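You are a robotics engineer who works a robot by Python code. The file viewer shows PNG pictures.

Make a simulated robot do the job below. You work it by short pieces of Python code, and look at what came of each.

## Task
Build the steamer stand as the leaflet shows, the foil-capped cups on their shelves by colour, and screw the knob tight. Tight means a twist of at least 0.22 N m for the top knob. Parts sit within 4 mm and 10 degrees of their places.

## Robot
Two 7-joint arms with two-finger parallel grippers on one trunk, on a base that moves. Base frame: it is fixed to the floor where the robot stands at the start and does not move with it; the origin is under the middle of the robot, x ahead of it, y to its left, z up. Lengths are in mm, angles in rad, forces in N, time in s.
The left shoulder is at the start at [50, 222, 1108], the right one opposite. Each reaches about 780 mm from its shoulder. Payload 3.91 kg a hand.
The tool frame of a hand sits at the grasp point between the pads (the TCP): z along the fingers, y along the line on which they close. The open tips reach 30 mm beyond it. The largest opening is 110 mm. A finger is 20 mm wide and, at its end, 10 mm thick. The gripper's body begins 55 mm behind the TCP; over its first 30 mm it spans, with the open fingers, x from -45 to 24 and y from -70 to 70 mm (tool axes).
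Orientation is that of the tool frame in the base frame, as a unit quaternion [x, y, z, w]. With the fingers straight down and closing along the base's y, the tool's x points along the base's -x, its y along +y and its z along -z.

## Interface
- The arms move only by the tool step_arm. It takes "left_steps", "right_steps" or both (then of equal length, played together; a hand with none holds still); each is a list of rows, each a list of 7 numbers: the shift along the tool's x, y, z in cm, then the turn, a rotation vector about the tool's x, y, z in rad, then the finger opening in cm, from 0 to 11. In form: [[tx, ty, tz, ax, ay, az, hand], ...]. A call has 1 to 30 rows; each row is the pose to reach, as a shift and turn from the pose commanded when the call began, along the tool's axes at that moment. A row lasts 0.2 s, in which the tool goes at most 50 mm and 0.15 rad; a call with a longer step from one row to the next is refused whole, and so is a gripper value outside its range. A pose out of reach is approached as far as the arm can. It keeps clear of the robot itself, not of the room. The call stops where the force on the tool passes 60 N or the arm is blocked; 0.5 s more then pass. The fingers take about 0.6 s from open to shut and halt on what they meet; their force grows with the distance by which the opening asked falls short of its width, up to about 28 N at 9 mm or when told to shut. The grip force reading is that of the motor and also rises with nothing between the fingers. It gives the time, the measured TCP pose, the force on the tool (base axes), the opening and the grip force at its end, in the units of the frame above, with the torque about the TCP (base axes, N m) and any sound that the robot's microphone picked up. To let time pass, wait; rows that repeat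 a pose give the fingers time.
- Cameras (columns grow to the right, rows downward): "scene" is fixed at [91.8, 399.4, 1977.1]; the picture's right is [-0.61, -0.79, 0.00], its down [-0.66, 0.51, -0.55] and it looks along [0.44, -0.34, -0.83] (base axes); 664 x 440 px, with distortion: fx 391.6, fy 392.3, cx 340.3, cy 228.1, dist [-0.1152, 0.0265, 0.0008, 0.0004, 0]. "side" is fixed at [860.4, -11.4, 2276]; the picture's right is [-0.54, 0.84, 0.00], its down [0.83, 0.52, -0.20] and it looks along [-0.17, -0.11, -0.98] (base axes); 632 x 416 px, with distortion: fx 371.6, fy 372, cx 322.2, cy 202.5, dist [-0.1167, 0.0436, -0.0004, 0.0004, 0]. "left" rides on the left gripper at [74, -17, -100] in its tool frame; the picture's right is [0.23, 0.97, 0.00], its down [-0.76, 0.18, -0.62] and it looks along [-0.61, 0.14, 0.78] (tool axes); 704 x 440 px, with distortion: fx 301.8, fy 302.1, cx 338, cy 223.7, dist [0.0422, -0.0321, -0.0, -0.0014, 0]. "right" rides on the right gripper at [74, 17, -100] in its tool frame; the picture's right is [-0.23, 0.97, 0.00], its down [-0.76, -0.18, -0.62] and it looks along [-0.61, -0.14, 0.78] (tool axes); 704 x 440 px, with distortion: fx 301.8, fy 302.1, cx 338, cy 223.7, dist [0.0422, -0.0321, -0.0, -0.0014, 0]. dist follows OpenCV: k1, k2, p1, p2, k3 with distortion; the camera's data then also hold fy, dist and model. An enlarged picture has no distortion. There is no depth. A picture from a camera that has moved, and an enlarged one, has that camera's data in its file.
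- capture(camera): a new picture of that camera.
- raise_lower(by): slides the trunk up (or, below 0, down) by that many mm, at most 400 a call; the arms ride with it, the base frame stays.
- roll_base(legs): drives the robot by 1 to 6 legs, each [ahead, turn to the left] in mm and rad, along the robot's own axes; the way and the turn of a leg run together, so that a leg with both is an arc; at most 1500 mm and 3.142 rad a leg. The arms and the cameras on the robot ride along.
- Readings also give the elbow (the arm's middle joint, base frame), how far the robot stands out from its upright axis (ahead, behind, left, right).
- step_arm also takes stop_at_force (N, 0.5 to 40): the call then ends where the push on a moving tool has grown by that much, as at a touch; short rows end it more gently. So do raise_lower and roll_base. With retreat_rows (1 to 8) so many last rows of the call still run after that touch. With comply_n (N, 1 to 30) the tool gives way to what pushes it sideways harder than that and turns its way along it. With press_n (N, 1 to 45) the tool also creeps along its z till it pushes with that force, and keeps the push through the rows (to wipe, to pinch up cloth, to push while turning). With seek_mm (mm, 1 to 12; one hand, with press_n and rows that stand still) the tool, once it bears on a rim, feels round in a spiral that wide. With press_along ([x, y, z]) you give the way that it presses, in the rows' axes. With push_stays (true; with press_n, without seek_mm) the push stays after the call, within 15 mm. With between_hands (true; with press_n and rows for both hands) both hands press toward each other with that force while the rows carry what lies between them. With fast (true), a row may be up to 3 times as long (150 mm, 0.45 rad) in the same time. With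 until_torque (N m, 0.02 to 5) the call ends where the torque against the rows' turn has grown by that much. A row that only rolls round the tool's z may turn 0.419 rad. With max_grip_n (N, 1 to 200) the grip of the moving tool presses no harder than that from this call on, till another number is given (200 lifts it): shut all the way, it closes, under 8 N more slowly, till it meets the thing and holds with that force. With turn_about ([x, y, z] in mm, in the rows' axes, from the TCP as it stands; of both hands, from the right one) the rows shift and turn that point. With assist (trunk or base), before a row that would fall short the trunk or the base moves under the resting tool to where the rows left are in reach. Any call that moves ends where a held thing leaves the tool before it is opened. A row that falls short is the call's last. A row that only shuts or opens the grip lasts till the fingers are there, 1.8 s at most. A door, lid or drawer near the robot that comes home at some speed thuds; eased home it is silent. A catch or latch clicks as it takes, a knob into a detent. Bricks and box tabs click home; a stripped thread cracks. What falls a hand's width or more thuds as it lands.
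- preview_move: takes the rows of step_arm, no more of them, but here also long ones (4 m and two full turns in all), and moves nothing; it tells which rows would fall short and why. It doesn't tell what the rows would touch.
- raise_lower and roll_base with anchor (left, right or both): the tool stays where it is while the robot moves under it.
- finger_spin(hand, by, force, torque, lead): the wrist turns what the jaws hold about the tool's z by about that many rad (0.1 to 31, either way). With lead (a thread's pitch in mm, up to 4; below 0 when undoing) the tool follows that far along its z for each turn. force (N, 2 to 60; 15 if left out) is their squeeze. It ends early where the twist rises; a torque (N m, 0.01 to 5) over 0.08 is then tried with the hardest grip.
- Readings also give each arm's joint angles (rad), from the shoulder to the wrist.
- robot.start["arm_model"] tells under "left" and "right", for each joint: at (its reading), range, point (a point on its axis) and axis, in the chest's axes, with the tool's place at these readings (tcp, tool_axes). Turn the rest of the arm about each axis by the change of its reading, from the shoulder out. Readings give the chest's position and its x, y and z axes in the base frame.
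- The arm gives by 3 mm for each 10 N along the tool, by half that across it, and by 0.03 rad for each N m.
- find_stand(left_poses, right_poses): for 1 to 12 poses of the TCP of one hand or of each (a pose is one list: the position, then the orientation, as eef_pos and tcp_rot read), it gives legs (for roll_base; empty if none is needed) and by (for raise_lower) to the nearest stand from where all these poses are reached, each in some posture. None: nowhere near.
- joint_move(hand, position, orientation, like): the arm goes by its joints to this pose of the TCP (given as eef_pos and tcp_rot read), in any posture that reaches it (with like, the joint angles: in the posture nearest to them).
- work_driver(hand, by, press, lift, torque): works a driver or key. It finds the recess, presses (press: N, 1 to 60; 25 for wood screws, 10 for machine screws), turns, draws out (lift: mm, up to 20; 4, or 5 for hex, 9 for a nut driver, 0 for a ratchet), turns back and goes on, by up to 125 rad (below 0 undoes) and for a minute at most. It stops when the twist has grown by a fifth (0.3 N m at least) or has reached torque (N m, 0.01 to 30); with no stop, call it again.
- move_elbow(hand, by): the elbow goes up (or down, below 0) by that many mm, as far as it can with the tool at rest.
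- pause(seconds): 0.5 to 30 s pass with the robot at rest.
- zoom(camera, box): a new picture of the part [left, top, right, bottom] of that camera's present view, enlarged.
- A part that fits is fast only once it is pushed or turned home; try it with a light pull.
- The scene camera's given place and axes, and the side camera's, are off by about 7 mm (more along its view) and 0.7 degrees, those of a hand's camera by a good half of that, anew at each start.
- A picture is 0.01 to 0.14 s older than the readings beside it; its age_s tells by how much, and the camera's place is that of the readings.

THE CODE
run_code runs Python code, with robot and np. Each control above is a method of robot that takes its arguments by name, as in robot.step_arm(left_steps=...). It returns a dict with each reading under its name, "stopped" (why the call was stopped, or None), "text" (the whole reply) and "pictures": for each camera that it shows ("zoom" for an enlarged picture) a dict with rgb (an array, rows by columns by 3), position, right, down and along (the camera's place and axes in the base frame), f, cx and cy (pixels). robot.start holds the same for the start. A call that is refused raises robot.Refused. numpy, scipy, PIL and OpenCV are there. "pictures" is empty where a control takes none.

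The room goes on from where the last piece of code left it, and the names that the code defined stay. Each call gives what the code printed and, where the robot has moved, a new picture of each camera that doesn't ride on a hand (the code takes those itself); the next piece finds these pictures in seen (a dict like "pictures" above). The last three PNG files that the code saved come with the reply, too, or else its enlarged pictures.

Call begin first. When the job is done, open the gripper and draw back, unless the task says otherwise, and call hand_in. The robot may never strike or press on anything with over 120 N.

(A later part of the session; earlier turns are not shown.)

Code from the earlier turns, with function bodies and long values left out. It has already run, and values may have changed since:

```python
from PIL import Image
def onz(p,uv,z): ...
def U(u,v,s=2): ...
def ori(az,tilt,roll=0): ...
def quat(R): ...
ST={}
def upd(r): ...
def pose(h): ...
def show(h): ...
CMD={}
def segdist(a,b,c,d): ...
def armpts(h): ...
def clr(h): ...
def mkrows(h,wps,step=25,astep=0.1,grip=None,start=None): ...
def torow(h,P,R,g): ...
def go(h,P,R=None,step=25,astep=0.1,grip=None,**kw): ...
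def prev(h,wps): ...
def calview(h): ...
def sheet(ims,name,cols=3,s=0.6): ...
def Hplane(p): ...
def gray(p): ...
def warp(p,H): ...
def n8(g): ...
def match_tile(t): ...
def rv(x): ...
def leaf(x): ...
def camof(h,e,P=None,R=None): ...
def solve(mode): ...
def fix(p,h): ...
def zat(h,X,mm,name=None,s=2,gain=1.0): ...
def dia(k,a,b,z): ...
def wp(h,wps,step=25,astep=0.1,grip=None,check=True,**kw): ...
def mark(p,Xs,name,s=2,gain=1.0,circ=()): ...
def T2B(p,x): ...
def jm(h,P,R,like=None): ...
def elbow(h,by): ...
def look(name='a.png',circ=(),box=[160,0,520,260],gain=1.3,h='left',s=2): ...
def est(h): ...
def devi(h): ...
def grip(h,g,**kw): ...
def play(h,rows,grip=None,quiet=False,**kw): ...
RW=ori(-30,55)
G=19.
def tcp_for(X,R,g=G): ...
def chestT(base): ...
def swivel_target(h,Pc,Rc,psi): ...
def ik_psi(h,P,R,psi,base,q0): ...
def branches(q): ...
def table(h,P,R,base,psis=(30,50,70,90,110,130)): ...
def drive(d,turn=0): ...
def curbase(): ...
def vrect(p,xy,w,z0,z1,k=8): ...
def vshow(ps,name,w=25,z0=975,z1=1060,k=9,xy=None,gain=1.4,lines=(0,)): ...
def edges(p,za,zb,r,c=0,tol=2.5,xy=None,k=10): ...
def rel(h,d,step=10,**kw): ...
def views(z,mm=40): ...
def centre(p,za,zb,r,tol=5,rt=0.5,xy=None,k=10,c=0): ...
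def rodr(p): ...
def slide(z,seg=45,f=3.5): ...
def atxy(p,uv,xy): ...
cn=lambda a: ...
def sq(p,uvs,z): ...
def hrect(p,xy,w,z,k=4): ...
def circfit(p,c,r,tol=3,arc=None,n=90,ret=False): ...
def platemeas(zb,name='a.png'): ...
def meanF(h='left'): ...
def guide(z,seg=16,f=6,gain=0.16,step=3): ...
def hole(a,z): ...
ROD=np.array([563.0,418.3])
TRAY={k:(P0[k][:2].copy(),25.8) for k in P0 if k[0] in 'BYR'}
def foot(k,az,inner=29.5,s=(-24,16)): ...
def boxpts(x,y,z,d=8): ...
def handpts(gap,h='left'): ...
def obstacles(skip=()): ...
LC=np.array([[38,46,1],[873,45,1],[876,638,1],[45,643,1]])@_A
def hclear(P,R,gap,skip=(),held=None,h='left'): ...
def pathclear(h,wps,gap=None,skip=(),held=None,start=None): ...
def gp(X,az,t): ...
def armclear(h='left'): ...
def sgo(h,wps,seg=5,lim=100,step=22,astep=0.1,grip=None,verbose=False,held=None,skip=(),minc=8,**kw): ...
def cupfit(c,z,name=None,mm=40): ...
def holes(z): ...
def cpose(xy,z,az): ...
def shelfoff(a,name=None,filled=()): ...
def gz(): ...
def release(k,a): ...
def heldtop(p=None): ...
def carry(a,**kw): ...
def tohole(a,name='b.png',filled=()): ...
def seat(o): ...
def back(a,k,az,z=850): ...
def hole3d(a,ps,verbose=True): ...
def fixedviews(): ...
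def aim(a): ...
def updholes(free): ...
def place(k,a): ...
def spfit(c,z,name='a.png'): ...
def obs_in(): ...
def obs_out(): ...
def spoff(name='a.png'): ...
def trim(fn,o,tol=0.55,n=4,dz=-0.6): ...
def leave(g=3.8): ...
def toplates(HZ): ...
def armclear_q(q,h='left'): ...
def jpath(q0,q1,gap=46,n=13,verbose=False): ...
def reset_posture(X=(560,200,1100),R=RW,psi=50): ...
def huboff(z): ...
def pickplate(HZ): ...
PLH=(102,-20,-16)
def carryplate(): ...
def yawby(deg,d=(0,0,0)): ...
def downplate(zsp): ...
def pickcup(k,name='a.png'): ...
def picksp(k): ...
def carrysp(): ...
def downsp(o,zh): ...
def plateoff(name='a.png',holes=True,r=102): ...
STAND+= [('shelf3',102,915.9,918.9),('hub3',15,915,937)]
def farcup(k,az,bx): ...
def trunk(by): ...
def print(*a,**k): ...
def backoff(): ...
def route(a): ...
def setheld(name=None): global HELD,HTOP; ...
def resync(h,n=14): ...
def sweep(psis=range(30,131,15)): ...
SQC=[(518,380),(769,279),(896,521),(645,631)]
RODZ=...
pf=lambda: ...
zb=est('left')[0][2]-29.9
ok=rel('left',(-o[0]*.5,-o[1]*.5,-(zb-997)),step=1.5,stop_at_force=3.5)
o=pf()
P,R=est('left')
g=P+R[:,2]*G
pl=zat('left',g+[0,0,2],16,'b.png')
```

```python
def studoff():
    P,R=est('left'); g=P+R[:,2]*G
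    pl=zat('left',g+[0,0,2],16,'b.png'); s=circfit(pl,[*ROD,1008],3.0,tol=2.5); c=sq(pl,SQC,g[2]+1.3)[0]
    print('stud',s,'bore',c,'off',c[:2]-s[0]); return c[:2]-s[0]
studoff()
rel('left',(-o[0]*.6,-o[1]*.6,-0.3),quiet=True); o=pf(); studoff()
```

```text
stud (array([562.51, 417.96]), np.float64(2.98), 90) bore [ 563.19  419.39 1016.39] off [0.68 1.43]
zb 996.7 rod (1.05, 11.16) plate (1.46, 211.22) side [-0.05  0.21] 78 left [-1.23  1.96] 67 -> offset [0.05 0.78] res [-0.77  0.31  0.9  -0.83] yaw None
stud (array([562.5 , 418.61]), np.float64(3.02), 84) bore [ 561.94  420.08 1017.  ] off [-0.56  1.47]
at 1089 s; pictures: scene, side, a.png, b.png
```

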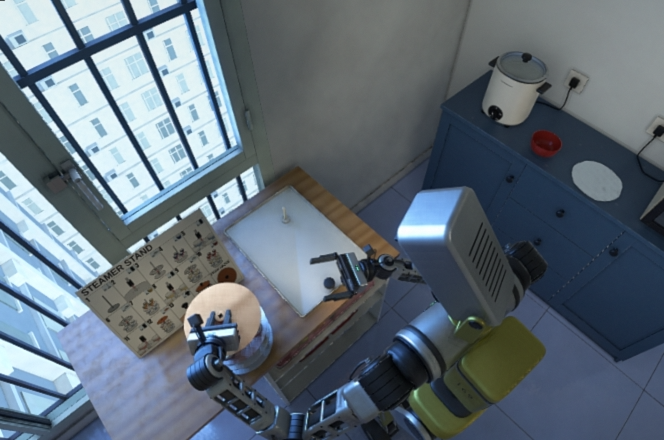

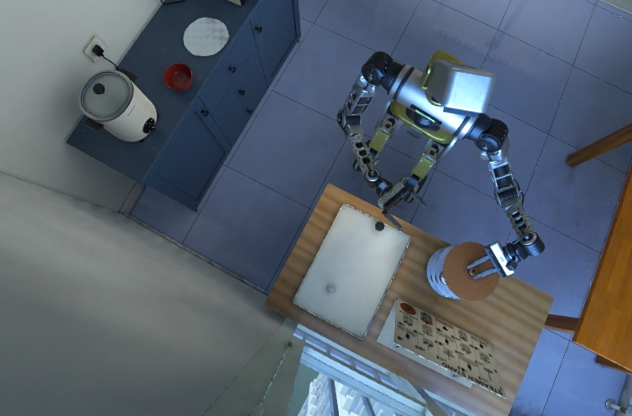

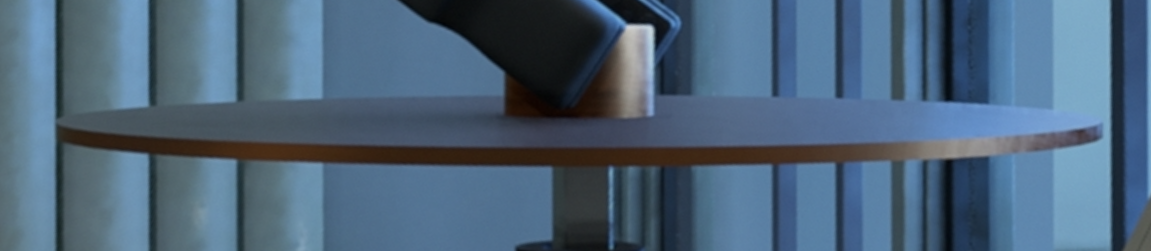

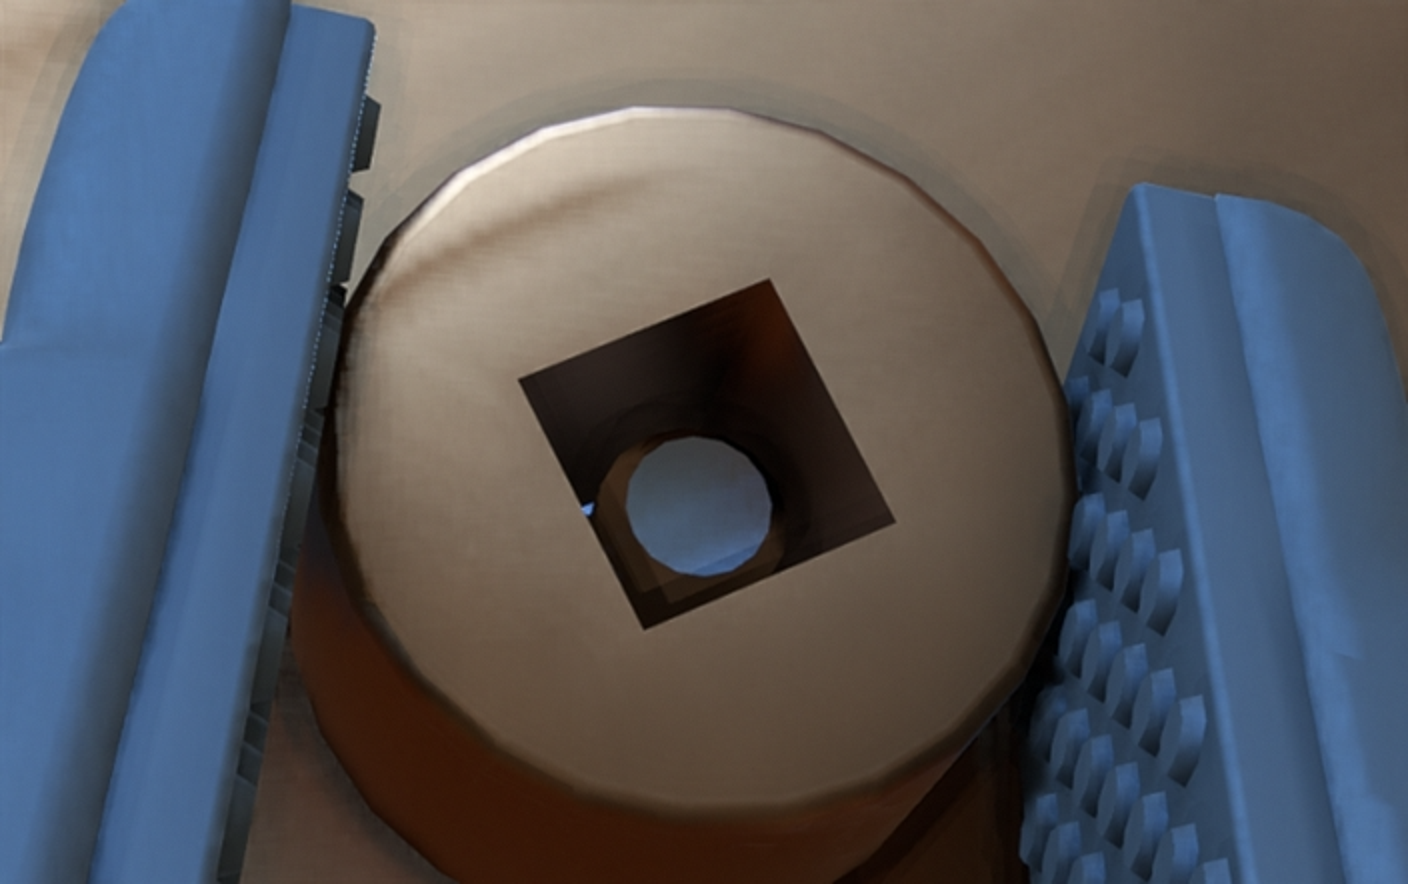

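```python
rel('left',(0.2,-0.8,-0.3),quiet=True); o=pf(); o2=studoff()
for i in range(2):
    om=(o+o2)/2
    if np.linalg.norm(om)<0.5: break
    rel('left',(-om[0]*.6,-om[1]*.6,-0.2),quiet=True); o=pf(); o2=studoff()
print(o,o2,CMD['left'][0])
```

```text
zb 995.5 rod (1.0, 11.16) plate (1.38, 211.52) side [-0.54 -0.94] 78 left [-1.24 -0.09] 66 -> offset [-0.17 -0.86] res [-0.57  0.19  0.75 -0.54] yaw None
stud (array([562.96, 417.99]), np.float64(3.06), 85) bore [ 562.03  418.02 1015.83] off [-0.92  0.03]
zb 995.6 rod (1.0, 11.16) plate (1.37, 211.52) side [-0.63 -0.75] 76 left [-1.11  0.02] 67 -> offset [-0.16 -0.8 ] res [-0.55  0.21  0.66 -0.58] yaw None
stud (array([562.95, 418.09]), np.float64(3.11), 84) bore [ 562.04  418.09 1015.92] off [-0.91  0.  ]
zb 995.6 rod (1.0, 11.16) plate (1.41, 211.52) side [-0.58 -0.85] 76 left [-1.1   0.02] 67 -> offset [-0.14 -0.84] res [-0.57  0.23  0.67 -0.61] yaw None
stud (array([562.95, 417.98]), np.float64(3.05), 84) bore [ 562.04  418.09 1015.92] off [-0.92  0.11]
[-0.14 -0.84] [-0.92  0.11] [ 549.33  424.14 1027.09]
at 1091 s; pictures: scene, side, a.png, b.png
```

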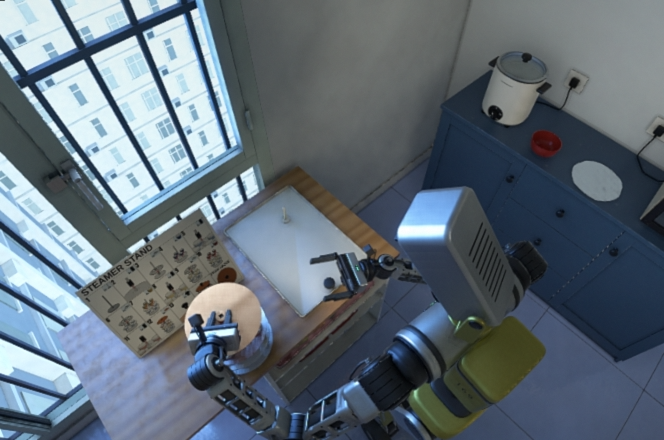

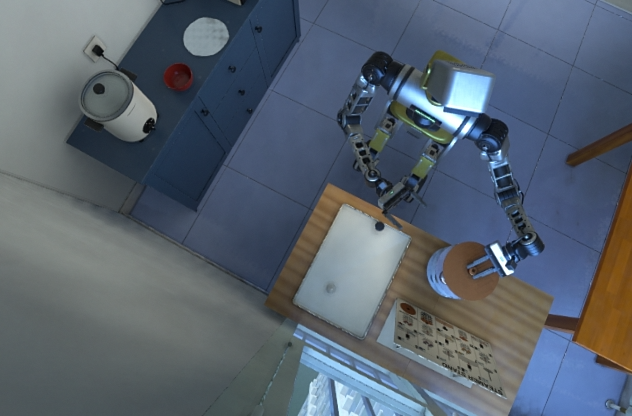

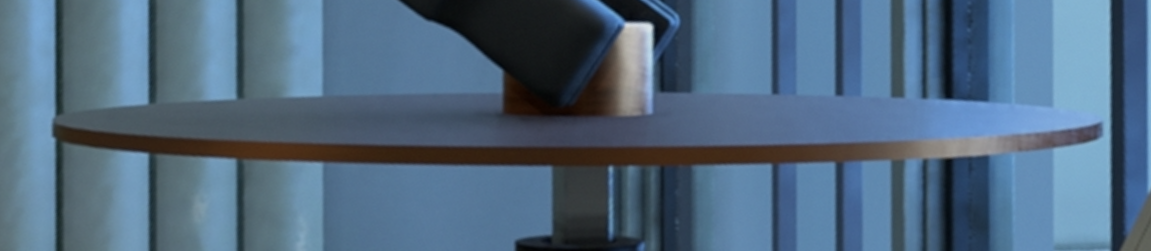

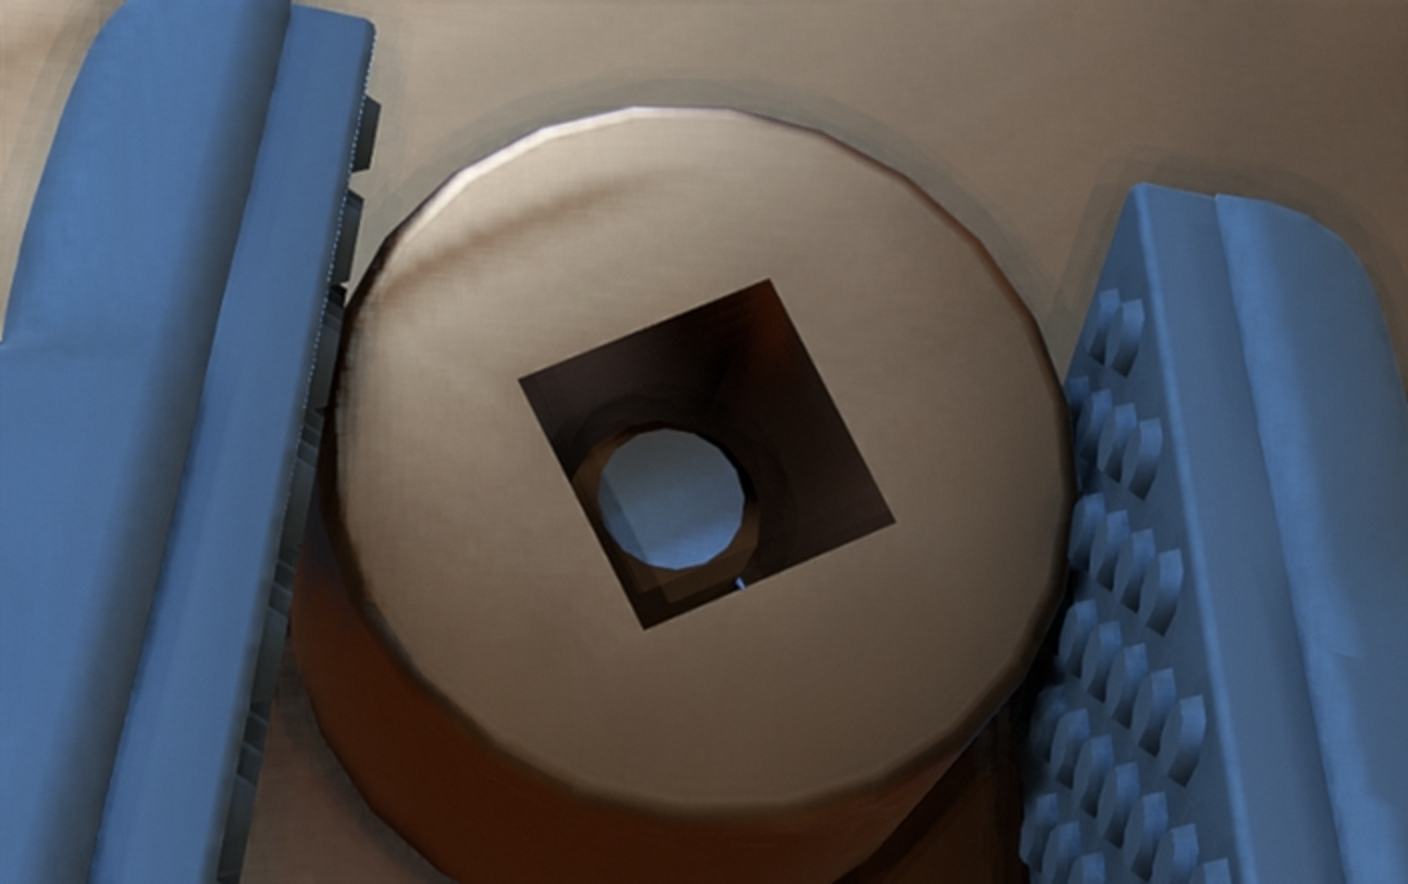

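```python
ok=rel('left',(0.2,0.2,-13),step=1.0,stop_at_force=5); print(ok,meanF(),est('left')[0][2]-29.9)
if ok:
    Fm=meanF(); sh=np.clip(Fm[:2]*.16,-.8,.8)*(np.abs(Fm[:2])>.5)
    ok=rel('left',(*sh,-14),step=1.2,stop_at_force=6); print(ok,meanF(),'plate bottom',est('left')[0][2]-29.9)
zat('right',[*ROD,975],70,'c.png')
P,R=est('left'); g=P+R[:,2]*G
pl=zat('left',g+[0,0,2],16,'b.png')
```

```text
left at [ 549.53  424.34 1014.09] dev [-0.83  1.36 -1.19] [ 2. -0.  2.] F [-0.5, -0.2, -2.5] gap 29.1 elb [215.0, 421.1, 927.7] clr [346, 200, 14] q [ 0.14  0.7   0.65  1.89 -1.83  1.6  -0.56]
True [-1.09 -0.34 -2.39] 982.823650049497
touch in row 12 at [ 549.72  426.09 1002.42] cmd [ 549.43  424.34 1002.42] F [0.0, -0.7, 0.6] T [0.03, -0.01, 0.01] ['stops so far: 1']
False [ 0.19 -0.1   0.02] plate bottom 972.5164345156999
at 1099 s; pictures: scene, side, c.png, b.png
```

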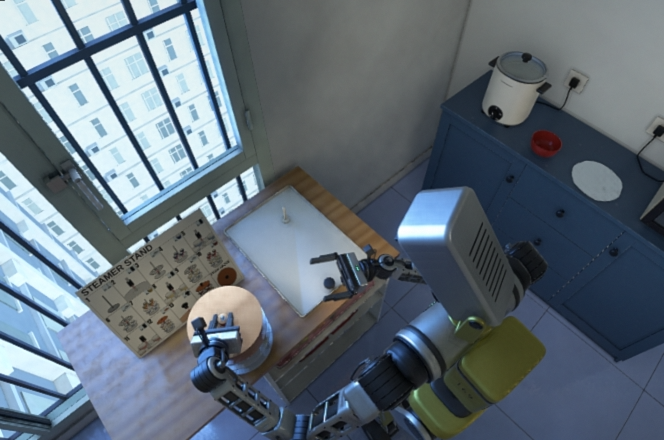

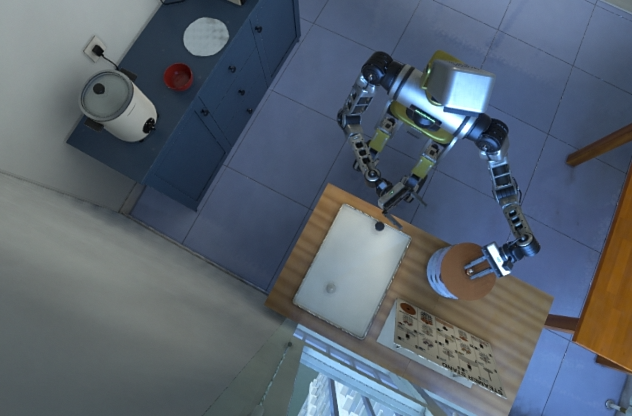

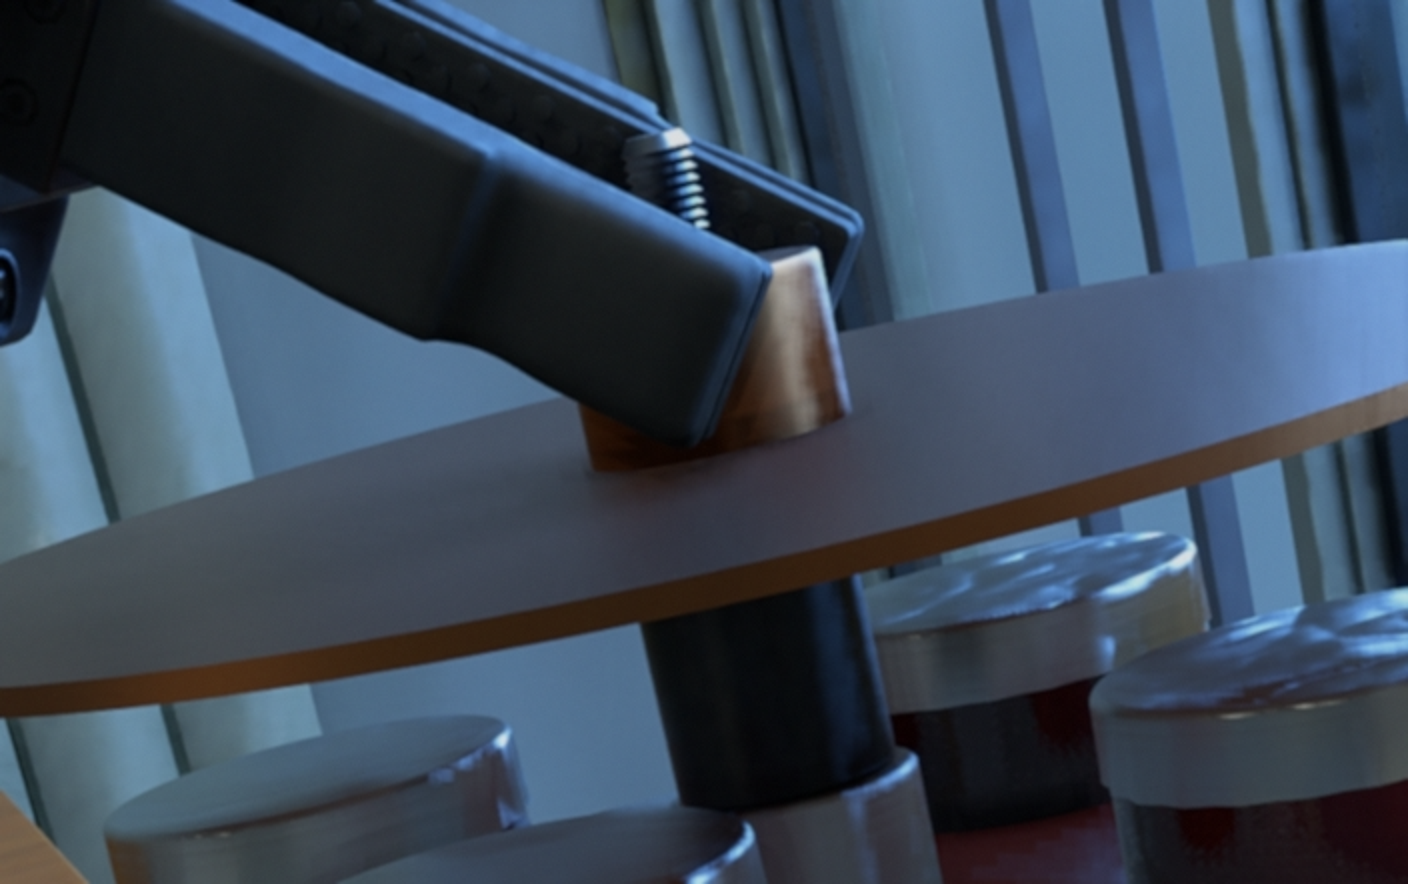

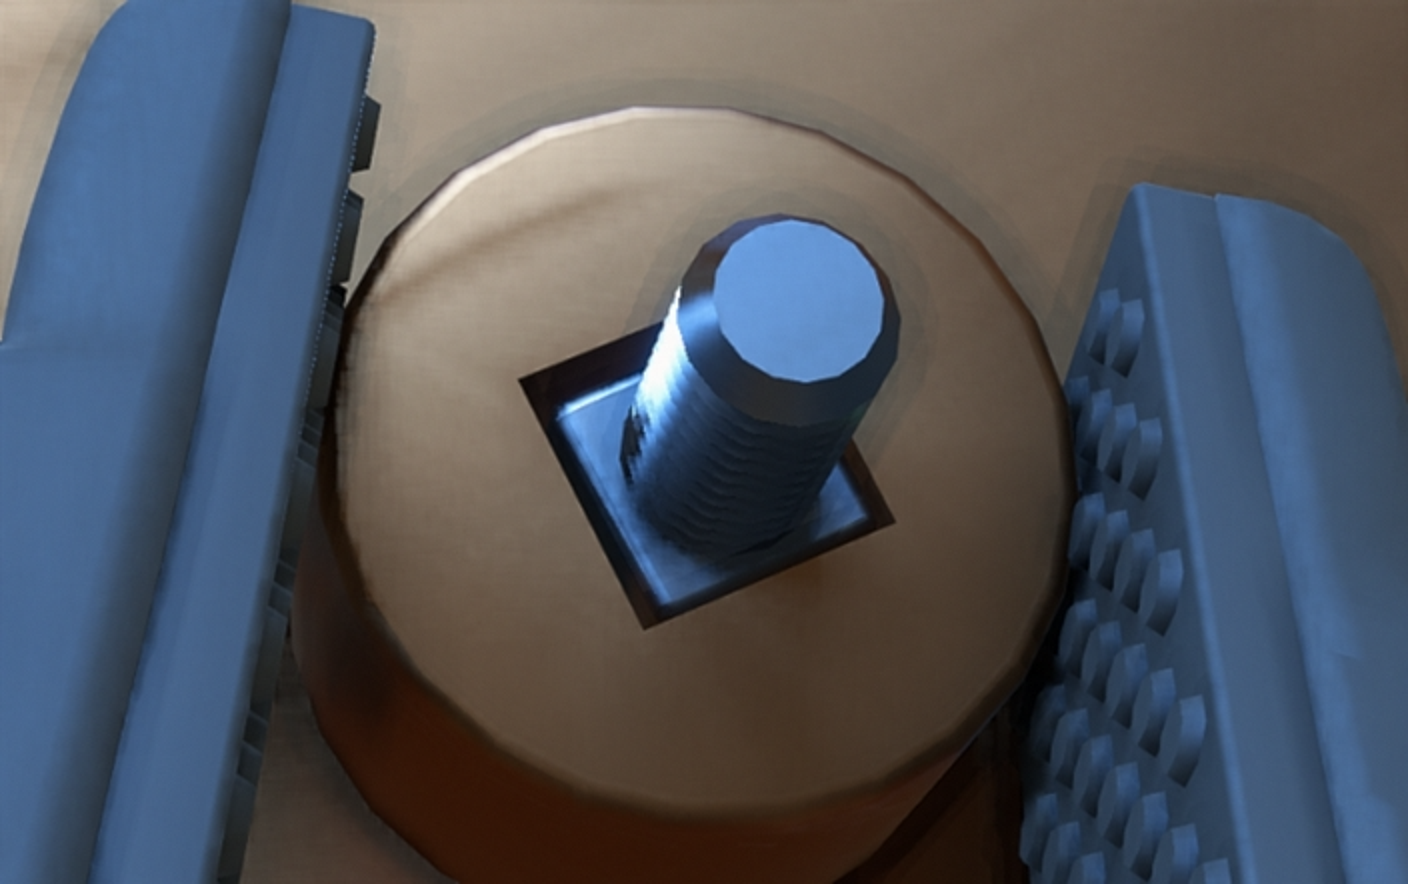

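```python
leave(4.6); STAND+= [('lid',102,972.9,975.9),('lidhub',15,972,994)]
meanF()
pr=zat('right',[*ROD,975],125)
im,e=vrect(pr,ROD,115,900,1020,5); Image.fromarray(im).save('a.png')
pr2=zat('right',[*ROD,1000],20)
im,e=vrect(pr2,ROD,20,985,1012,25); Image.fromarray(im).save('b.png')
pp=zat('scene',LC.mean(0),240,'c.png')
```

```text
gap 46.0 gf 0.1 F [-0.3, 1.0, 0.8] T [0.02, -0.02, 0.0]
at 1102 s; pictures: scene, side, a.png, b.png, c.png
```

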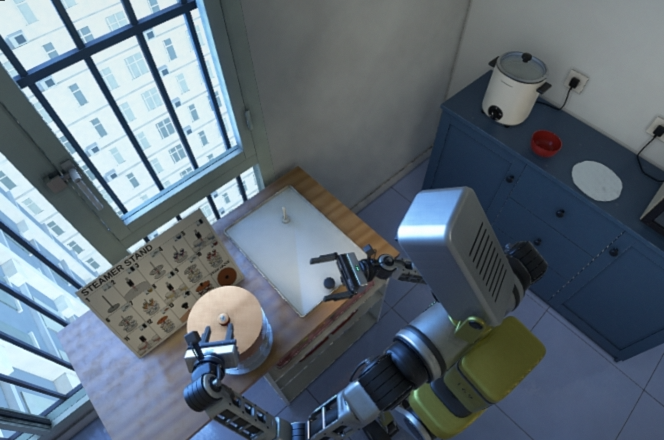

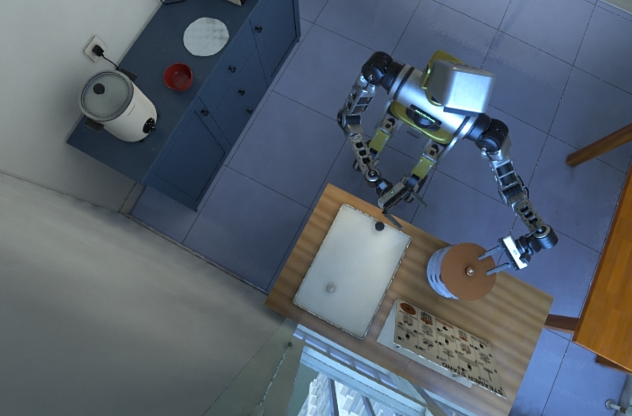

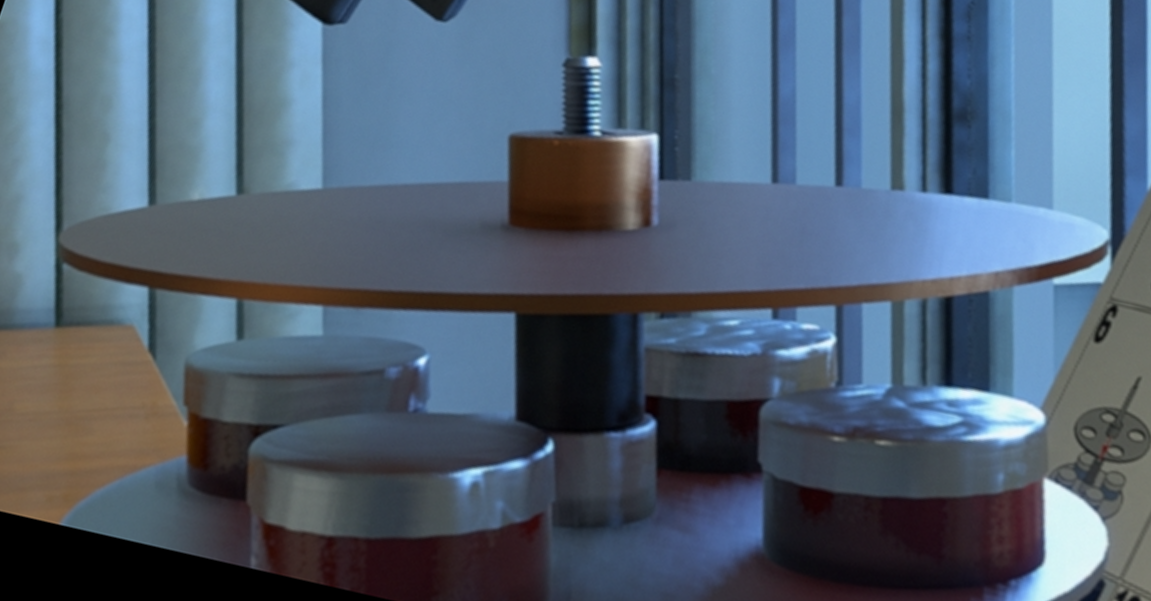

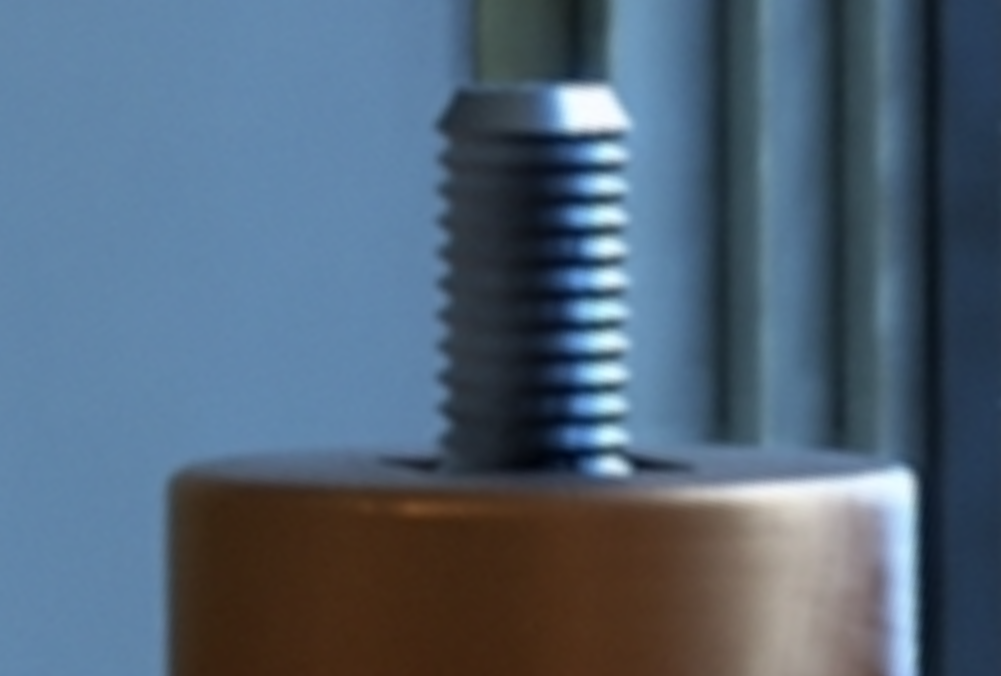

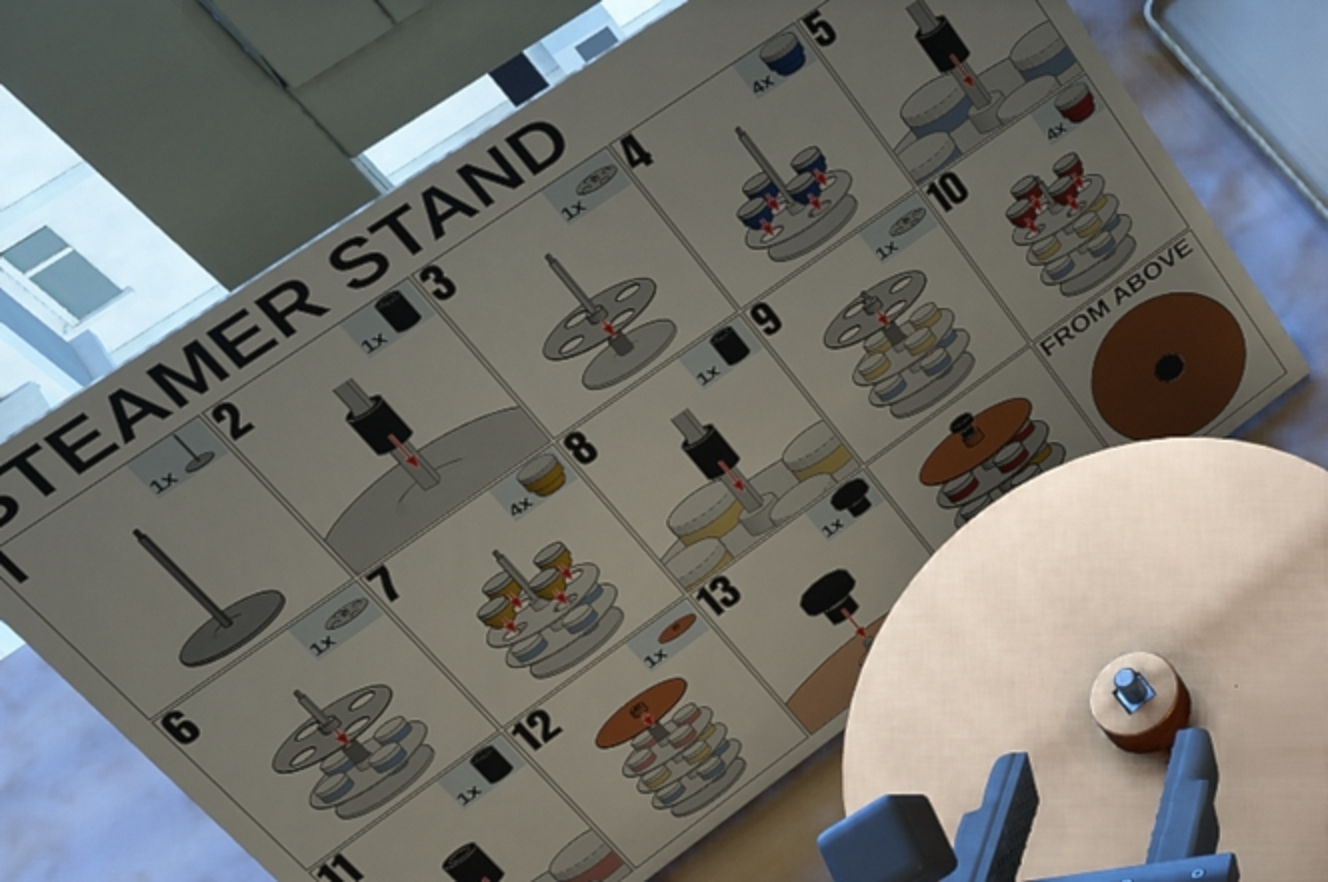

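```python
B=curbase(); print(B, ST['trunk travel left (down, up)'])
for nm,P in (('knob',(554.6,79,793)),('mid',(554.6,150,1100)),('stud',(*ROD,1040)),('above',(*ROD,1100))):
    for az in (-30,):
        print(nm,az); table('left',np.array(P),ori(az,0),B)
```

```text
(115.3, -1.3, -0.012000623996963604, 1145.5) [-388.0, 95.0]
knob -30
    30 elb [342. 259. 907.] A [ 0.58  0.18 -0.69] B [-2.56  2.96  2.45] q4 1.57 w+ [-2.63  1.9   0.22]
    50 elb [375. 302. 947.] A [ 0.76  0.34 -0.99] B [-2.38  2.8   2.15] q4 1.57 w+ [-2.33  1.75  0.42]
    70 elb [ 406.  326. 1001.] A [ 1.01  0.44 -1.34] B [-2.14  2.7   1.8 ] q4 1.57 w+ [-2.08  1.54  0.57]
    90 elb [ 433.  329. 1062.] A [ 1.27  0.45 -1.71] B [-1.87  2.69  1.44] q4 1.57 w+ [-1.85  1.31  0.66]
    110 elb [ 452.  309. 1123.] A [ 1.53  0.38 -2.06] B [-1.62  2.77  1.08] q4 1.57 w+ [-1.62  1.07  0.71]
    130 elb [ 460.  271. 1177.] A [ 1.73  0.23 -2.37] B [-1.41  2.91  0.77] q4 1.57 w+ [-1.36  0.82  0.68]
mid -30
    30 elb [ 446.  274. 1053.] A [ 1.19  0.22 -0.44] B [-1.95  2.92  2.7 ] q4 1.69 w+ [-2.09  2.57  0.44]
    50 elb [ 441.  331. 1096.] A [ 1.34  0.44 -0.73] B [-1.81  2.7   2.42] q4 1.69 w+ [-1.75  2.32  0.58]
    70 elb [ 426.  370. 1154.] A [ 1.57  0.6  -1.08] B [-1.57  2.54  2.06] q4 1.69 w+ [-1.51  2.06  0.6 ]
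    90 elb [ 404.  386. 1220.] A [ 1.87  0.67 -1.5 ] B [-1.27  2.47  1.64] q4 1.69 w+ [-1.3   1.8   0.55]
    110 elb [ 378.  378. 1286.] A [ 2.19  0.63 -1.93] B [-0.95  2.51  1.21] q4 1.69 w+ [-1.08  1.55  0.45]
    130 elb [ 351.  347. 1344.] A [ 2.45  0.5  -2.31] B [-0.69  2.64  0.84] q4 1.69 w+ [-0.83  1.34  0.3 ]
stud -30
    30 elb [ 356.  420. 1029.] A [ 0.92  0.75 -0.1 ] B [-2.22  2.39  3.04] q4 1.53 w+ [-2.34  2.39 -0.45]
    50 elb [ 327.  461. 1070.] A [ 1.01  0.98 -0.43] B [-2.13  2.16  2.71] q4 1.53 w+ [-1.97  2.19 -0.27]
    70 elb [ 302.  486. 1126.] A [ 1.33  1.17 -0.97] B [-1.81  1.97  2.17] q4 1.53 w+ [-1.69  1.95 -0.2 ]
    90 elb [ 287.  491. 1189.] A [ 1.97  1.21 -1.82] B [-1.17  1.93  1.32] q4 1.53 w+ [-1.44  1.7  -0.2 ]
    110 elb [ 281.  475. 1252.] A [ 2.45  1.07 -2.51] B [-0.69  2.07  0.63] q4 1.53 w+ [-1.19  1.47 -0.26]
    130 elb [ 286.  441. 1308.] A [ 2.62  0.86 -2.91] B [-0.52  2.28  0.23] q4 1.53 w+ [-0.91  1.25 -0.39]
above -30
    30 elb [ 374.  424. 1072.] A [ 1.13  0.78 -0.21] B [-2.01  2.36  2.94] q4 1.45 w+ [-2.27  2.47 -0.42]
    50 elb [ 341.  461. 1110.] A [ 1.27  0.99 -0.58] B [-1.87  2.15  2.57] q4 1.45 w+ [-1.89  2.27 -0.25]
    70 elb [ 312.  481. 1161.] A [ 1.63  1.14 -1.15] B [-1.52  2.    1.99] q4 1.45 w+ [-1.61  2.04 -0.2 ]
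    90 elb [ 290.  482. 1220.] A [ 2.18  1.14 -1.92] B [-0.97  2.    1.22] q4 1.45 w+ [-1.35  1.8  -0.22]
    110 elb [ 278.  464. 1278.] A [ 2.56  1.   -2.52] B [-0.58  2.14  0.62] q4 1.45 w+ [-1.1   1.58 -0.3 ]
    130 elb [ 277.  429. 1329.] A [ 2.71  0.8  -2.91] B [-0.43  2.34  0.23] q4 1.45 w+ [-0.83  1.39 -0.44]
at 1102 s; pictures: none, as the robot has not moved
```

```python
obs_out()
ok=sgo('left',[((505,440,1100),RW),((560,200,1100),RW)],lim=90); print(ok,ST['left_elbow'],sweep())
if ok:
    RD=ori(-30,0)
    oa=ik_psi('left',(555,130,1050),RD,100,curbase(),np.array([1.8,0.6,-1.7,1.7,-1.3,1.6,0.55])); print(oa)
    print(jpath(np.array(ST['left_joint angles']),oa[0],46,verbose=True))
```

```text
!! stopped/short: None at [ 481.8 -233.8 1040.7] [-8.2 -3.8  0.7] [ 0.   -0.01 -0.  ] F [-0.2, 0.2, 0.2]
left at [ 560.  200. 1100.] dev [-0.6 -0.6 -0.9] [ 1. -3. -0.] F [-0.3, -0.5, 0.1] gap 46.0 elb [306.2, 441.2, 1001.3] clr [255, 223, 232] q [ 0.67  0.85 -0.18  2.32 -2.06  1.5   0.36]
  hand clr (41.2, 'finger', 'rod') arm clr (146, 'lid')
True [306.2, 441.2, 1001.3] [(120, 1306, 252), (105, 1245, 252), (90, 1180, 246), (75, 1114, 219), (60, 1053, 181), (45, 1001, 146), (30, 961, 123)]
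(array([ 1.92,  0.63, -1.72,  1.73, -1.28,  1.58,  0.58]), array([ 407.24,  377.77, 1230.42]))
[ 560.  200. 1101.] [ 0.71 -0.41 -0.57] (137.7, 'body', 'lid') (146, 'lid')
[ 561.  174. 1095.] [ 0.63 -0.46 -0.62] (142.3, 'body', 'lid') (135, 'lid')
[ 560.  150. 1088.] [ 0.55 -0.49 -0.67] (148.5, 'body', 'lid') (127, 'lid')
[ 557.  130. 1082.] [ 0.47 -0.5  -0.73] (157.0, 'body', 'lid') (121, 'lid')
[ 553.  113. 1075.] [ 0.39 -0.49 -0.78] (165.8, 'body', 'lid') (120, 'lid')
[ 549.  101. 1068.] [ 0.32 -0.46 -0.83] (173.7, 'body', 'lid') (126, 'lid')
[ 546.   92. 1061.] [ 0.25 -0.42 -0.87] (179.6, 'body', 'lid') (137, 'lid')
[ 544.   88. 1055.] [ 0.19 -0.36 -0.91] (183.2, 'body', 'lid') (152, 'lid')
[ 543.   89. 1050.] [ 0.14 -0.3  -0.94] (184.2, 'body', 'lid') (171, 'lid')
[ 544.   93. 1046.] [ 0.1  -0.22 -0.97] (183.0, 'body', 'lid') (192, 'lid')
[ 546.  102. 1044.] [ 0.06 -0.15 -0.99] (180.2, 'body', 'lid') (214, 'lid')
[ 550.  114. 1046.] [ 0.03 -0.07 -1.  ] (175.1, 'finger', 'lid') (237, 'lid')
[ 555.  130. 1050.] [-0.  0. -1.] (158.5, 'finger', 'lid') (261, 'lid')
((137.7, 'body', 'lid'), (120, 'lid'), array([ 543.,   88., 1044.]), array([ 561.,  200., 1101.]))
at 1110 s; pictures: scene, side
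```

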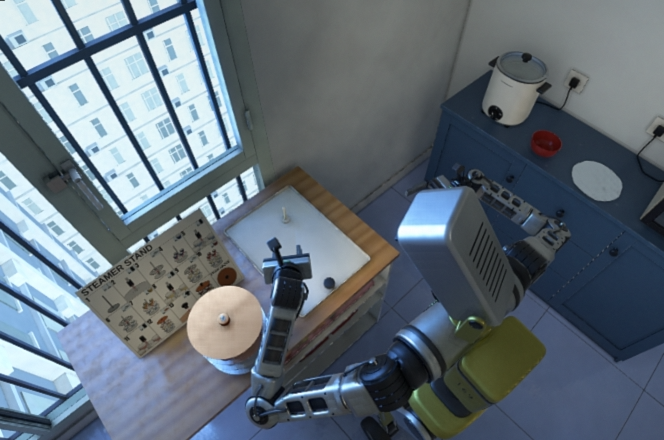

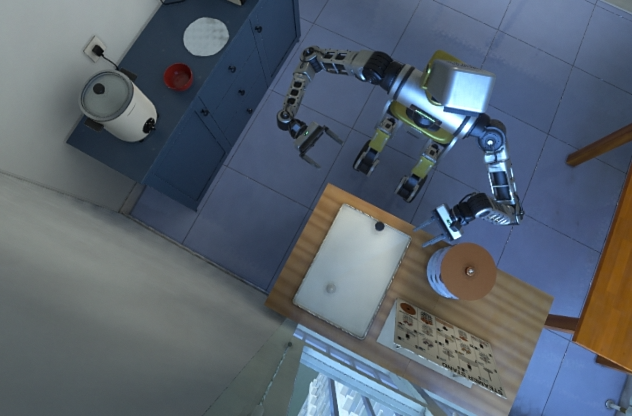

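```python
elbow('left',200); print(armclear())
ok=sgo('left',[((555,130,1050),RD)],lim=110,verbose=True,seg=4); print(ok,ST['left_elbow'],armclear())
meanF()
KN=np.array([554.6,79.0])
pa=zat('left',[*KN,775],30,'a.png',gain=1.6)
```

```text
elbow None [246.8, 504.2, 1196.9] [373, 275, 232] [ 2.25  1.32 -2.05  2.31 -1.87  0.77  0.68] [-0.3 -0.6 -0.8]
(250, 'lid')
left at [ 558.  172. 1080.] dev [0.5 0.  0.6] [-2. -1.  2.] F [1.4, 0.6, 0.0] gap 46.0 elb [307.4, 460.2, 1249.0] clr [352, 295, 253] q [ 2.29  1.01 -2.05  2.14 -1.51  1.01  0.61]
left at [ 556.  144. 1060.] dev [1.3 2.1 0.4] [-3.  4. -1.] F [0.3, 0.2, -0.4] gap 46.0 elb [362.8, 399.8, 1277.5] clr [331, 306, 277] q [ 2.21  0.71 -2.02  1.88 -1.22  1.27  0.53]
left at [ 555.  130. 1050.] dev [1.6 2.3 0.4] [-1.  2.  2.] F [-0.4, 0.0, 0.3] gap 46.0 elb [393.9, 363.0, 1285.4] clr [324, 309, 287] q [ 2.16  0.57 -2.04  1.73 -1.1   1.39  0.49]
  hand clr (139.0, 'finger', 'lid') arm clr (280, 'lid')
True [393.9, 363.0, 1285.4] (299, 'lid')
at 1117 s; pictures: scene, side, a.png
```

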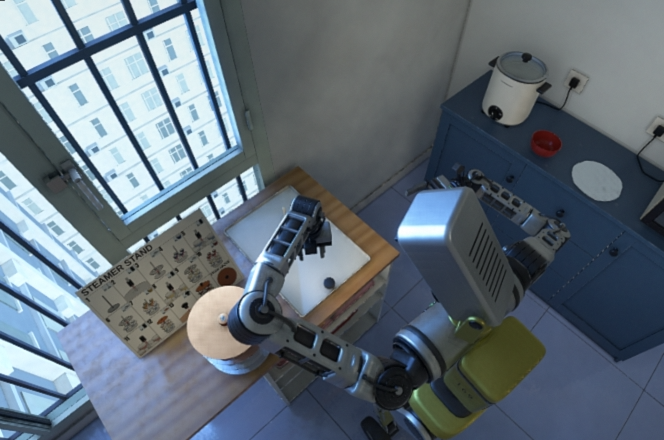

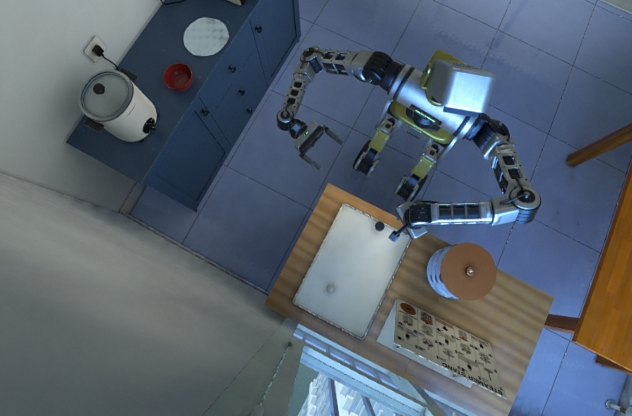

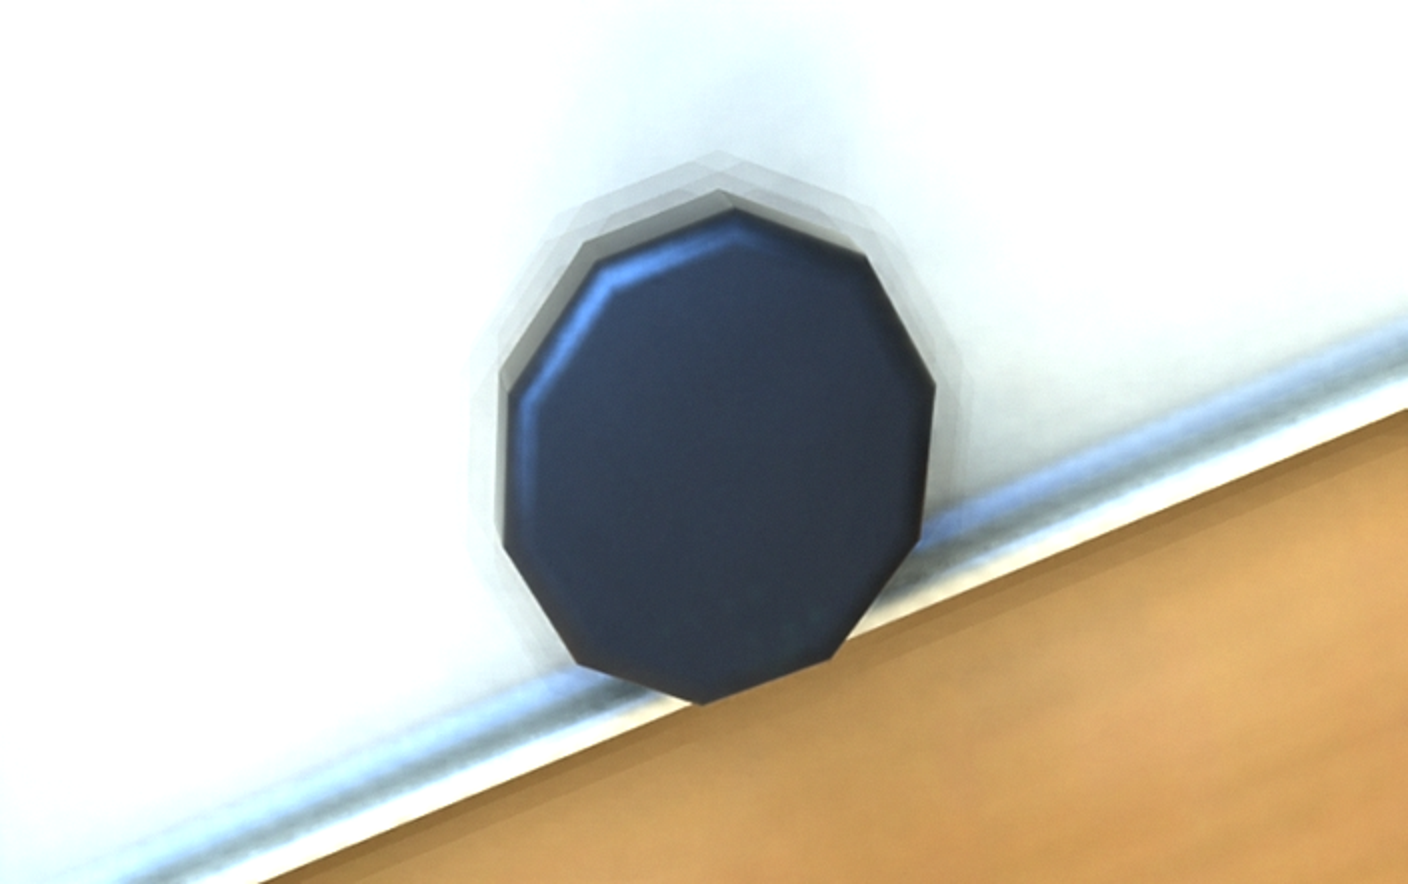

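```python
V10=[(735,208),(866,257),(935,386),(919,538),(831,658),(703,704),(578,663),(504,546),(509,394),(597,264)]
Q=np.array([onz(pa,U(*uv),786.5) for uv in V10]); c=Q.mean(0); print(c, np.linalg.norm(Q-c,axis=1))
ang=np.degrees(np.arctan2(Q[:,1]-c[1],Q[:,0]-c[0])); print(ang, ang%36)
for z in (762,766):
    print([onz(pa,U(*uv),z) for uv in [(200,870),(1400,375)]],[onz(pa,U(*uv),z) for uv in [(130,870),(1400,325)]])
pb=zat('side',[*KN,775],60,'b.png',gain=1.3)
print(circfit(pb,[*KN,787],18.5))
```

```text
[554.73  79.66 786.5 ] [19.86 19.8  19.7  19.65 19.78 19.69 19.76 19.79 19.81 19.69]
[ -15.77  -51.79  -87.92 -123.81 -159.55  164.75  128.24   92.21   56.47   20.47] [20.23 20.21 20.08 20.19 20.45 20.75 20.24 20.21 20.47 20.47]
[array([528.71, 135.49, 762.  ]), array([538.72,  14.61, 762.  ])] [array([530.77, 142.32, 762.  ]), array([542.91,  14.26, 762.  ])]
[array([529.76, 135.2 , 766.  ]), array([539.66,  15.58, 766.  ])] [array([531.79, 141.96, 766.  ]), array([543.81,  15.23, 766.  ])]
(array([555.37,  78.8 ]), np.float64(19.07), 88)
at 1117 s; pictures: b.png
```

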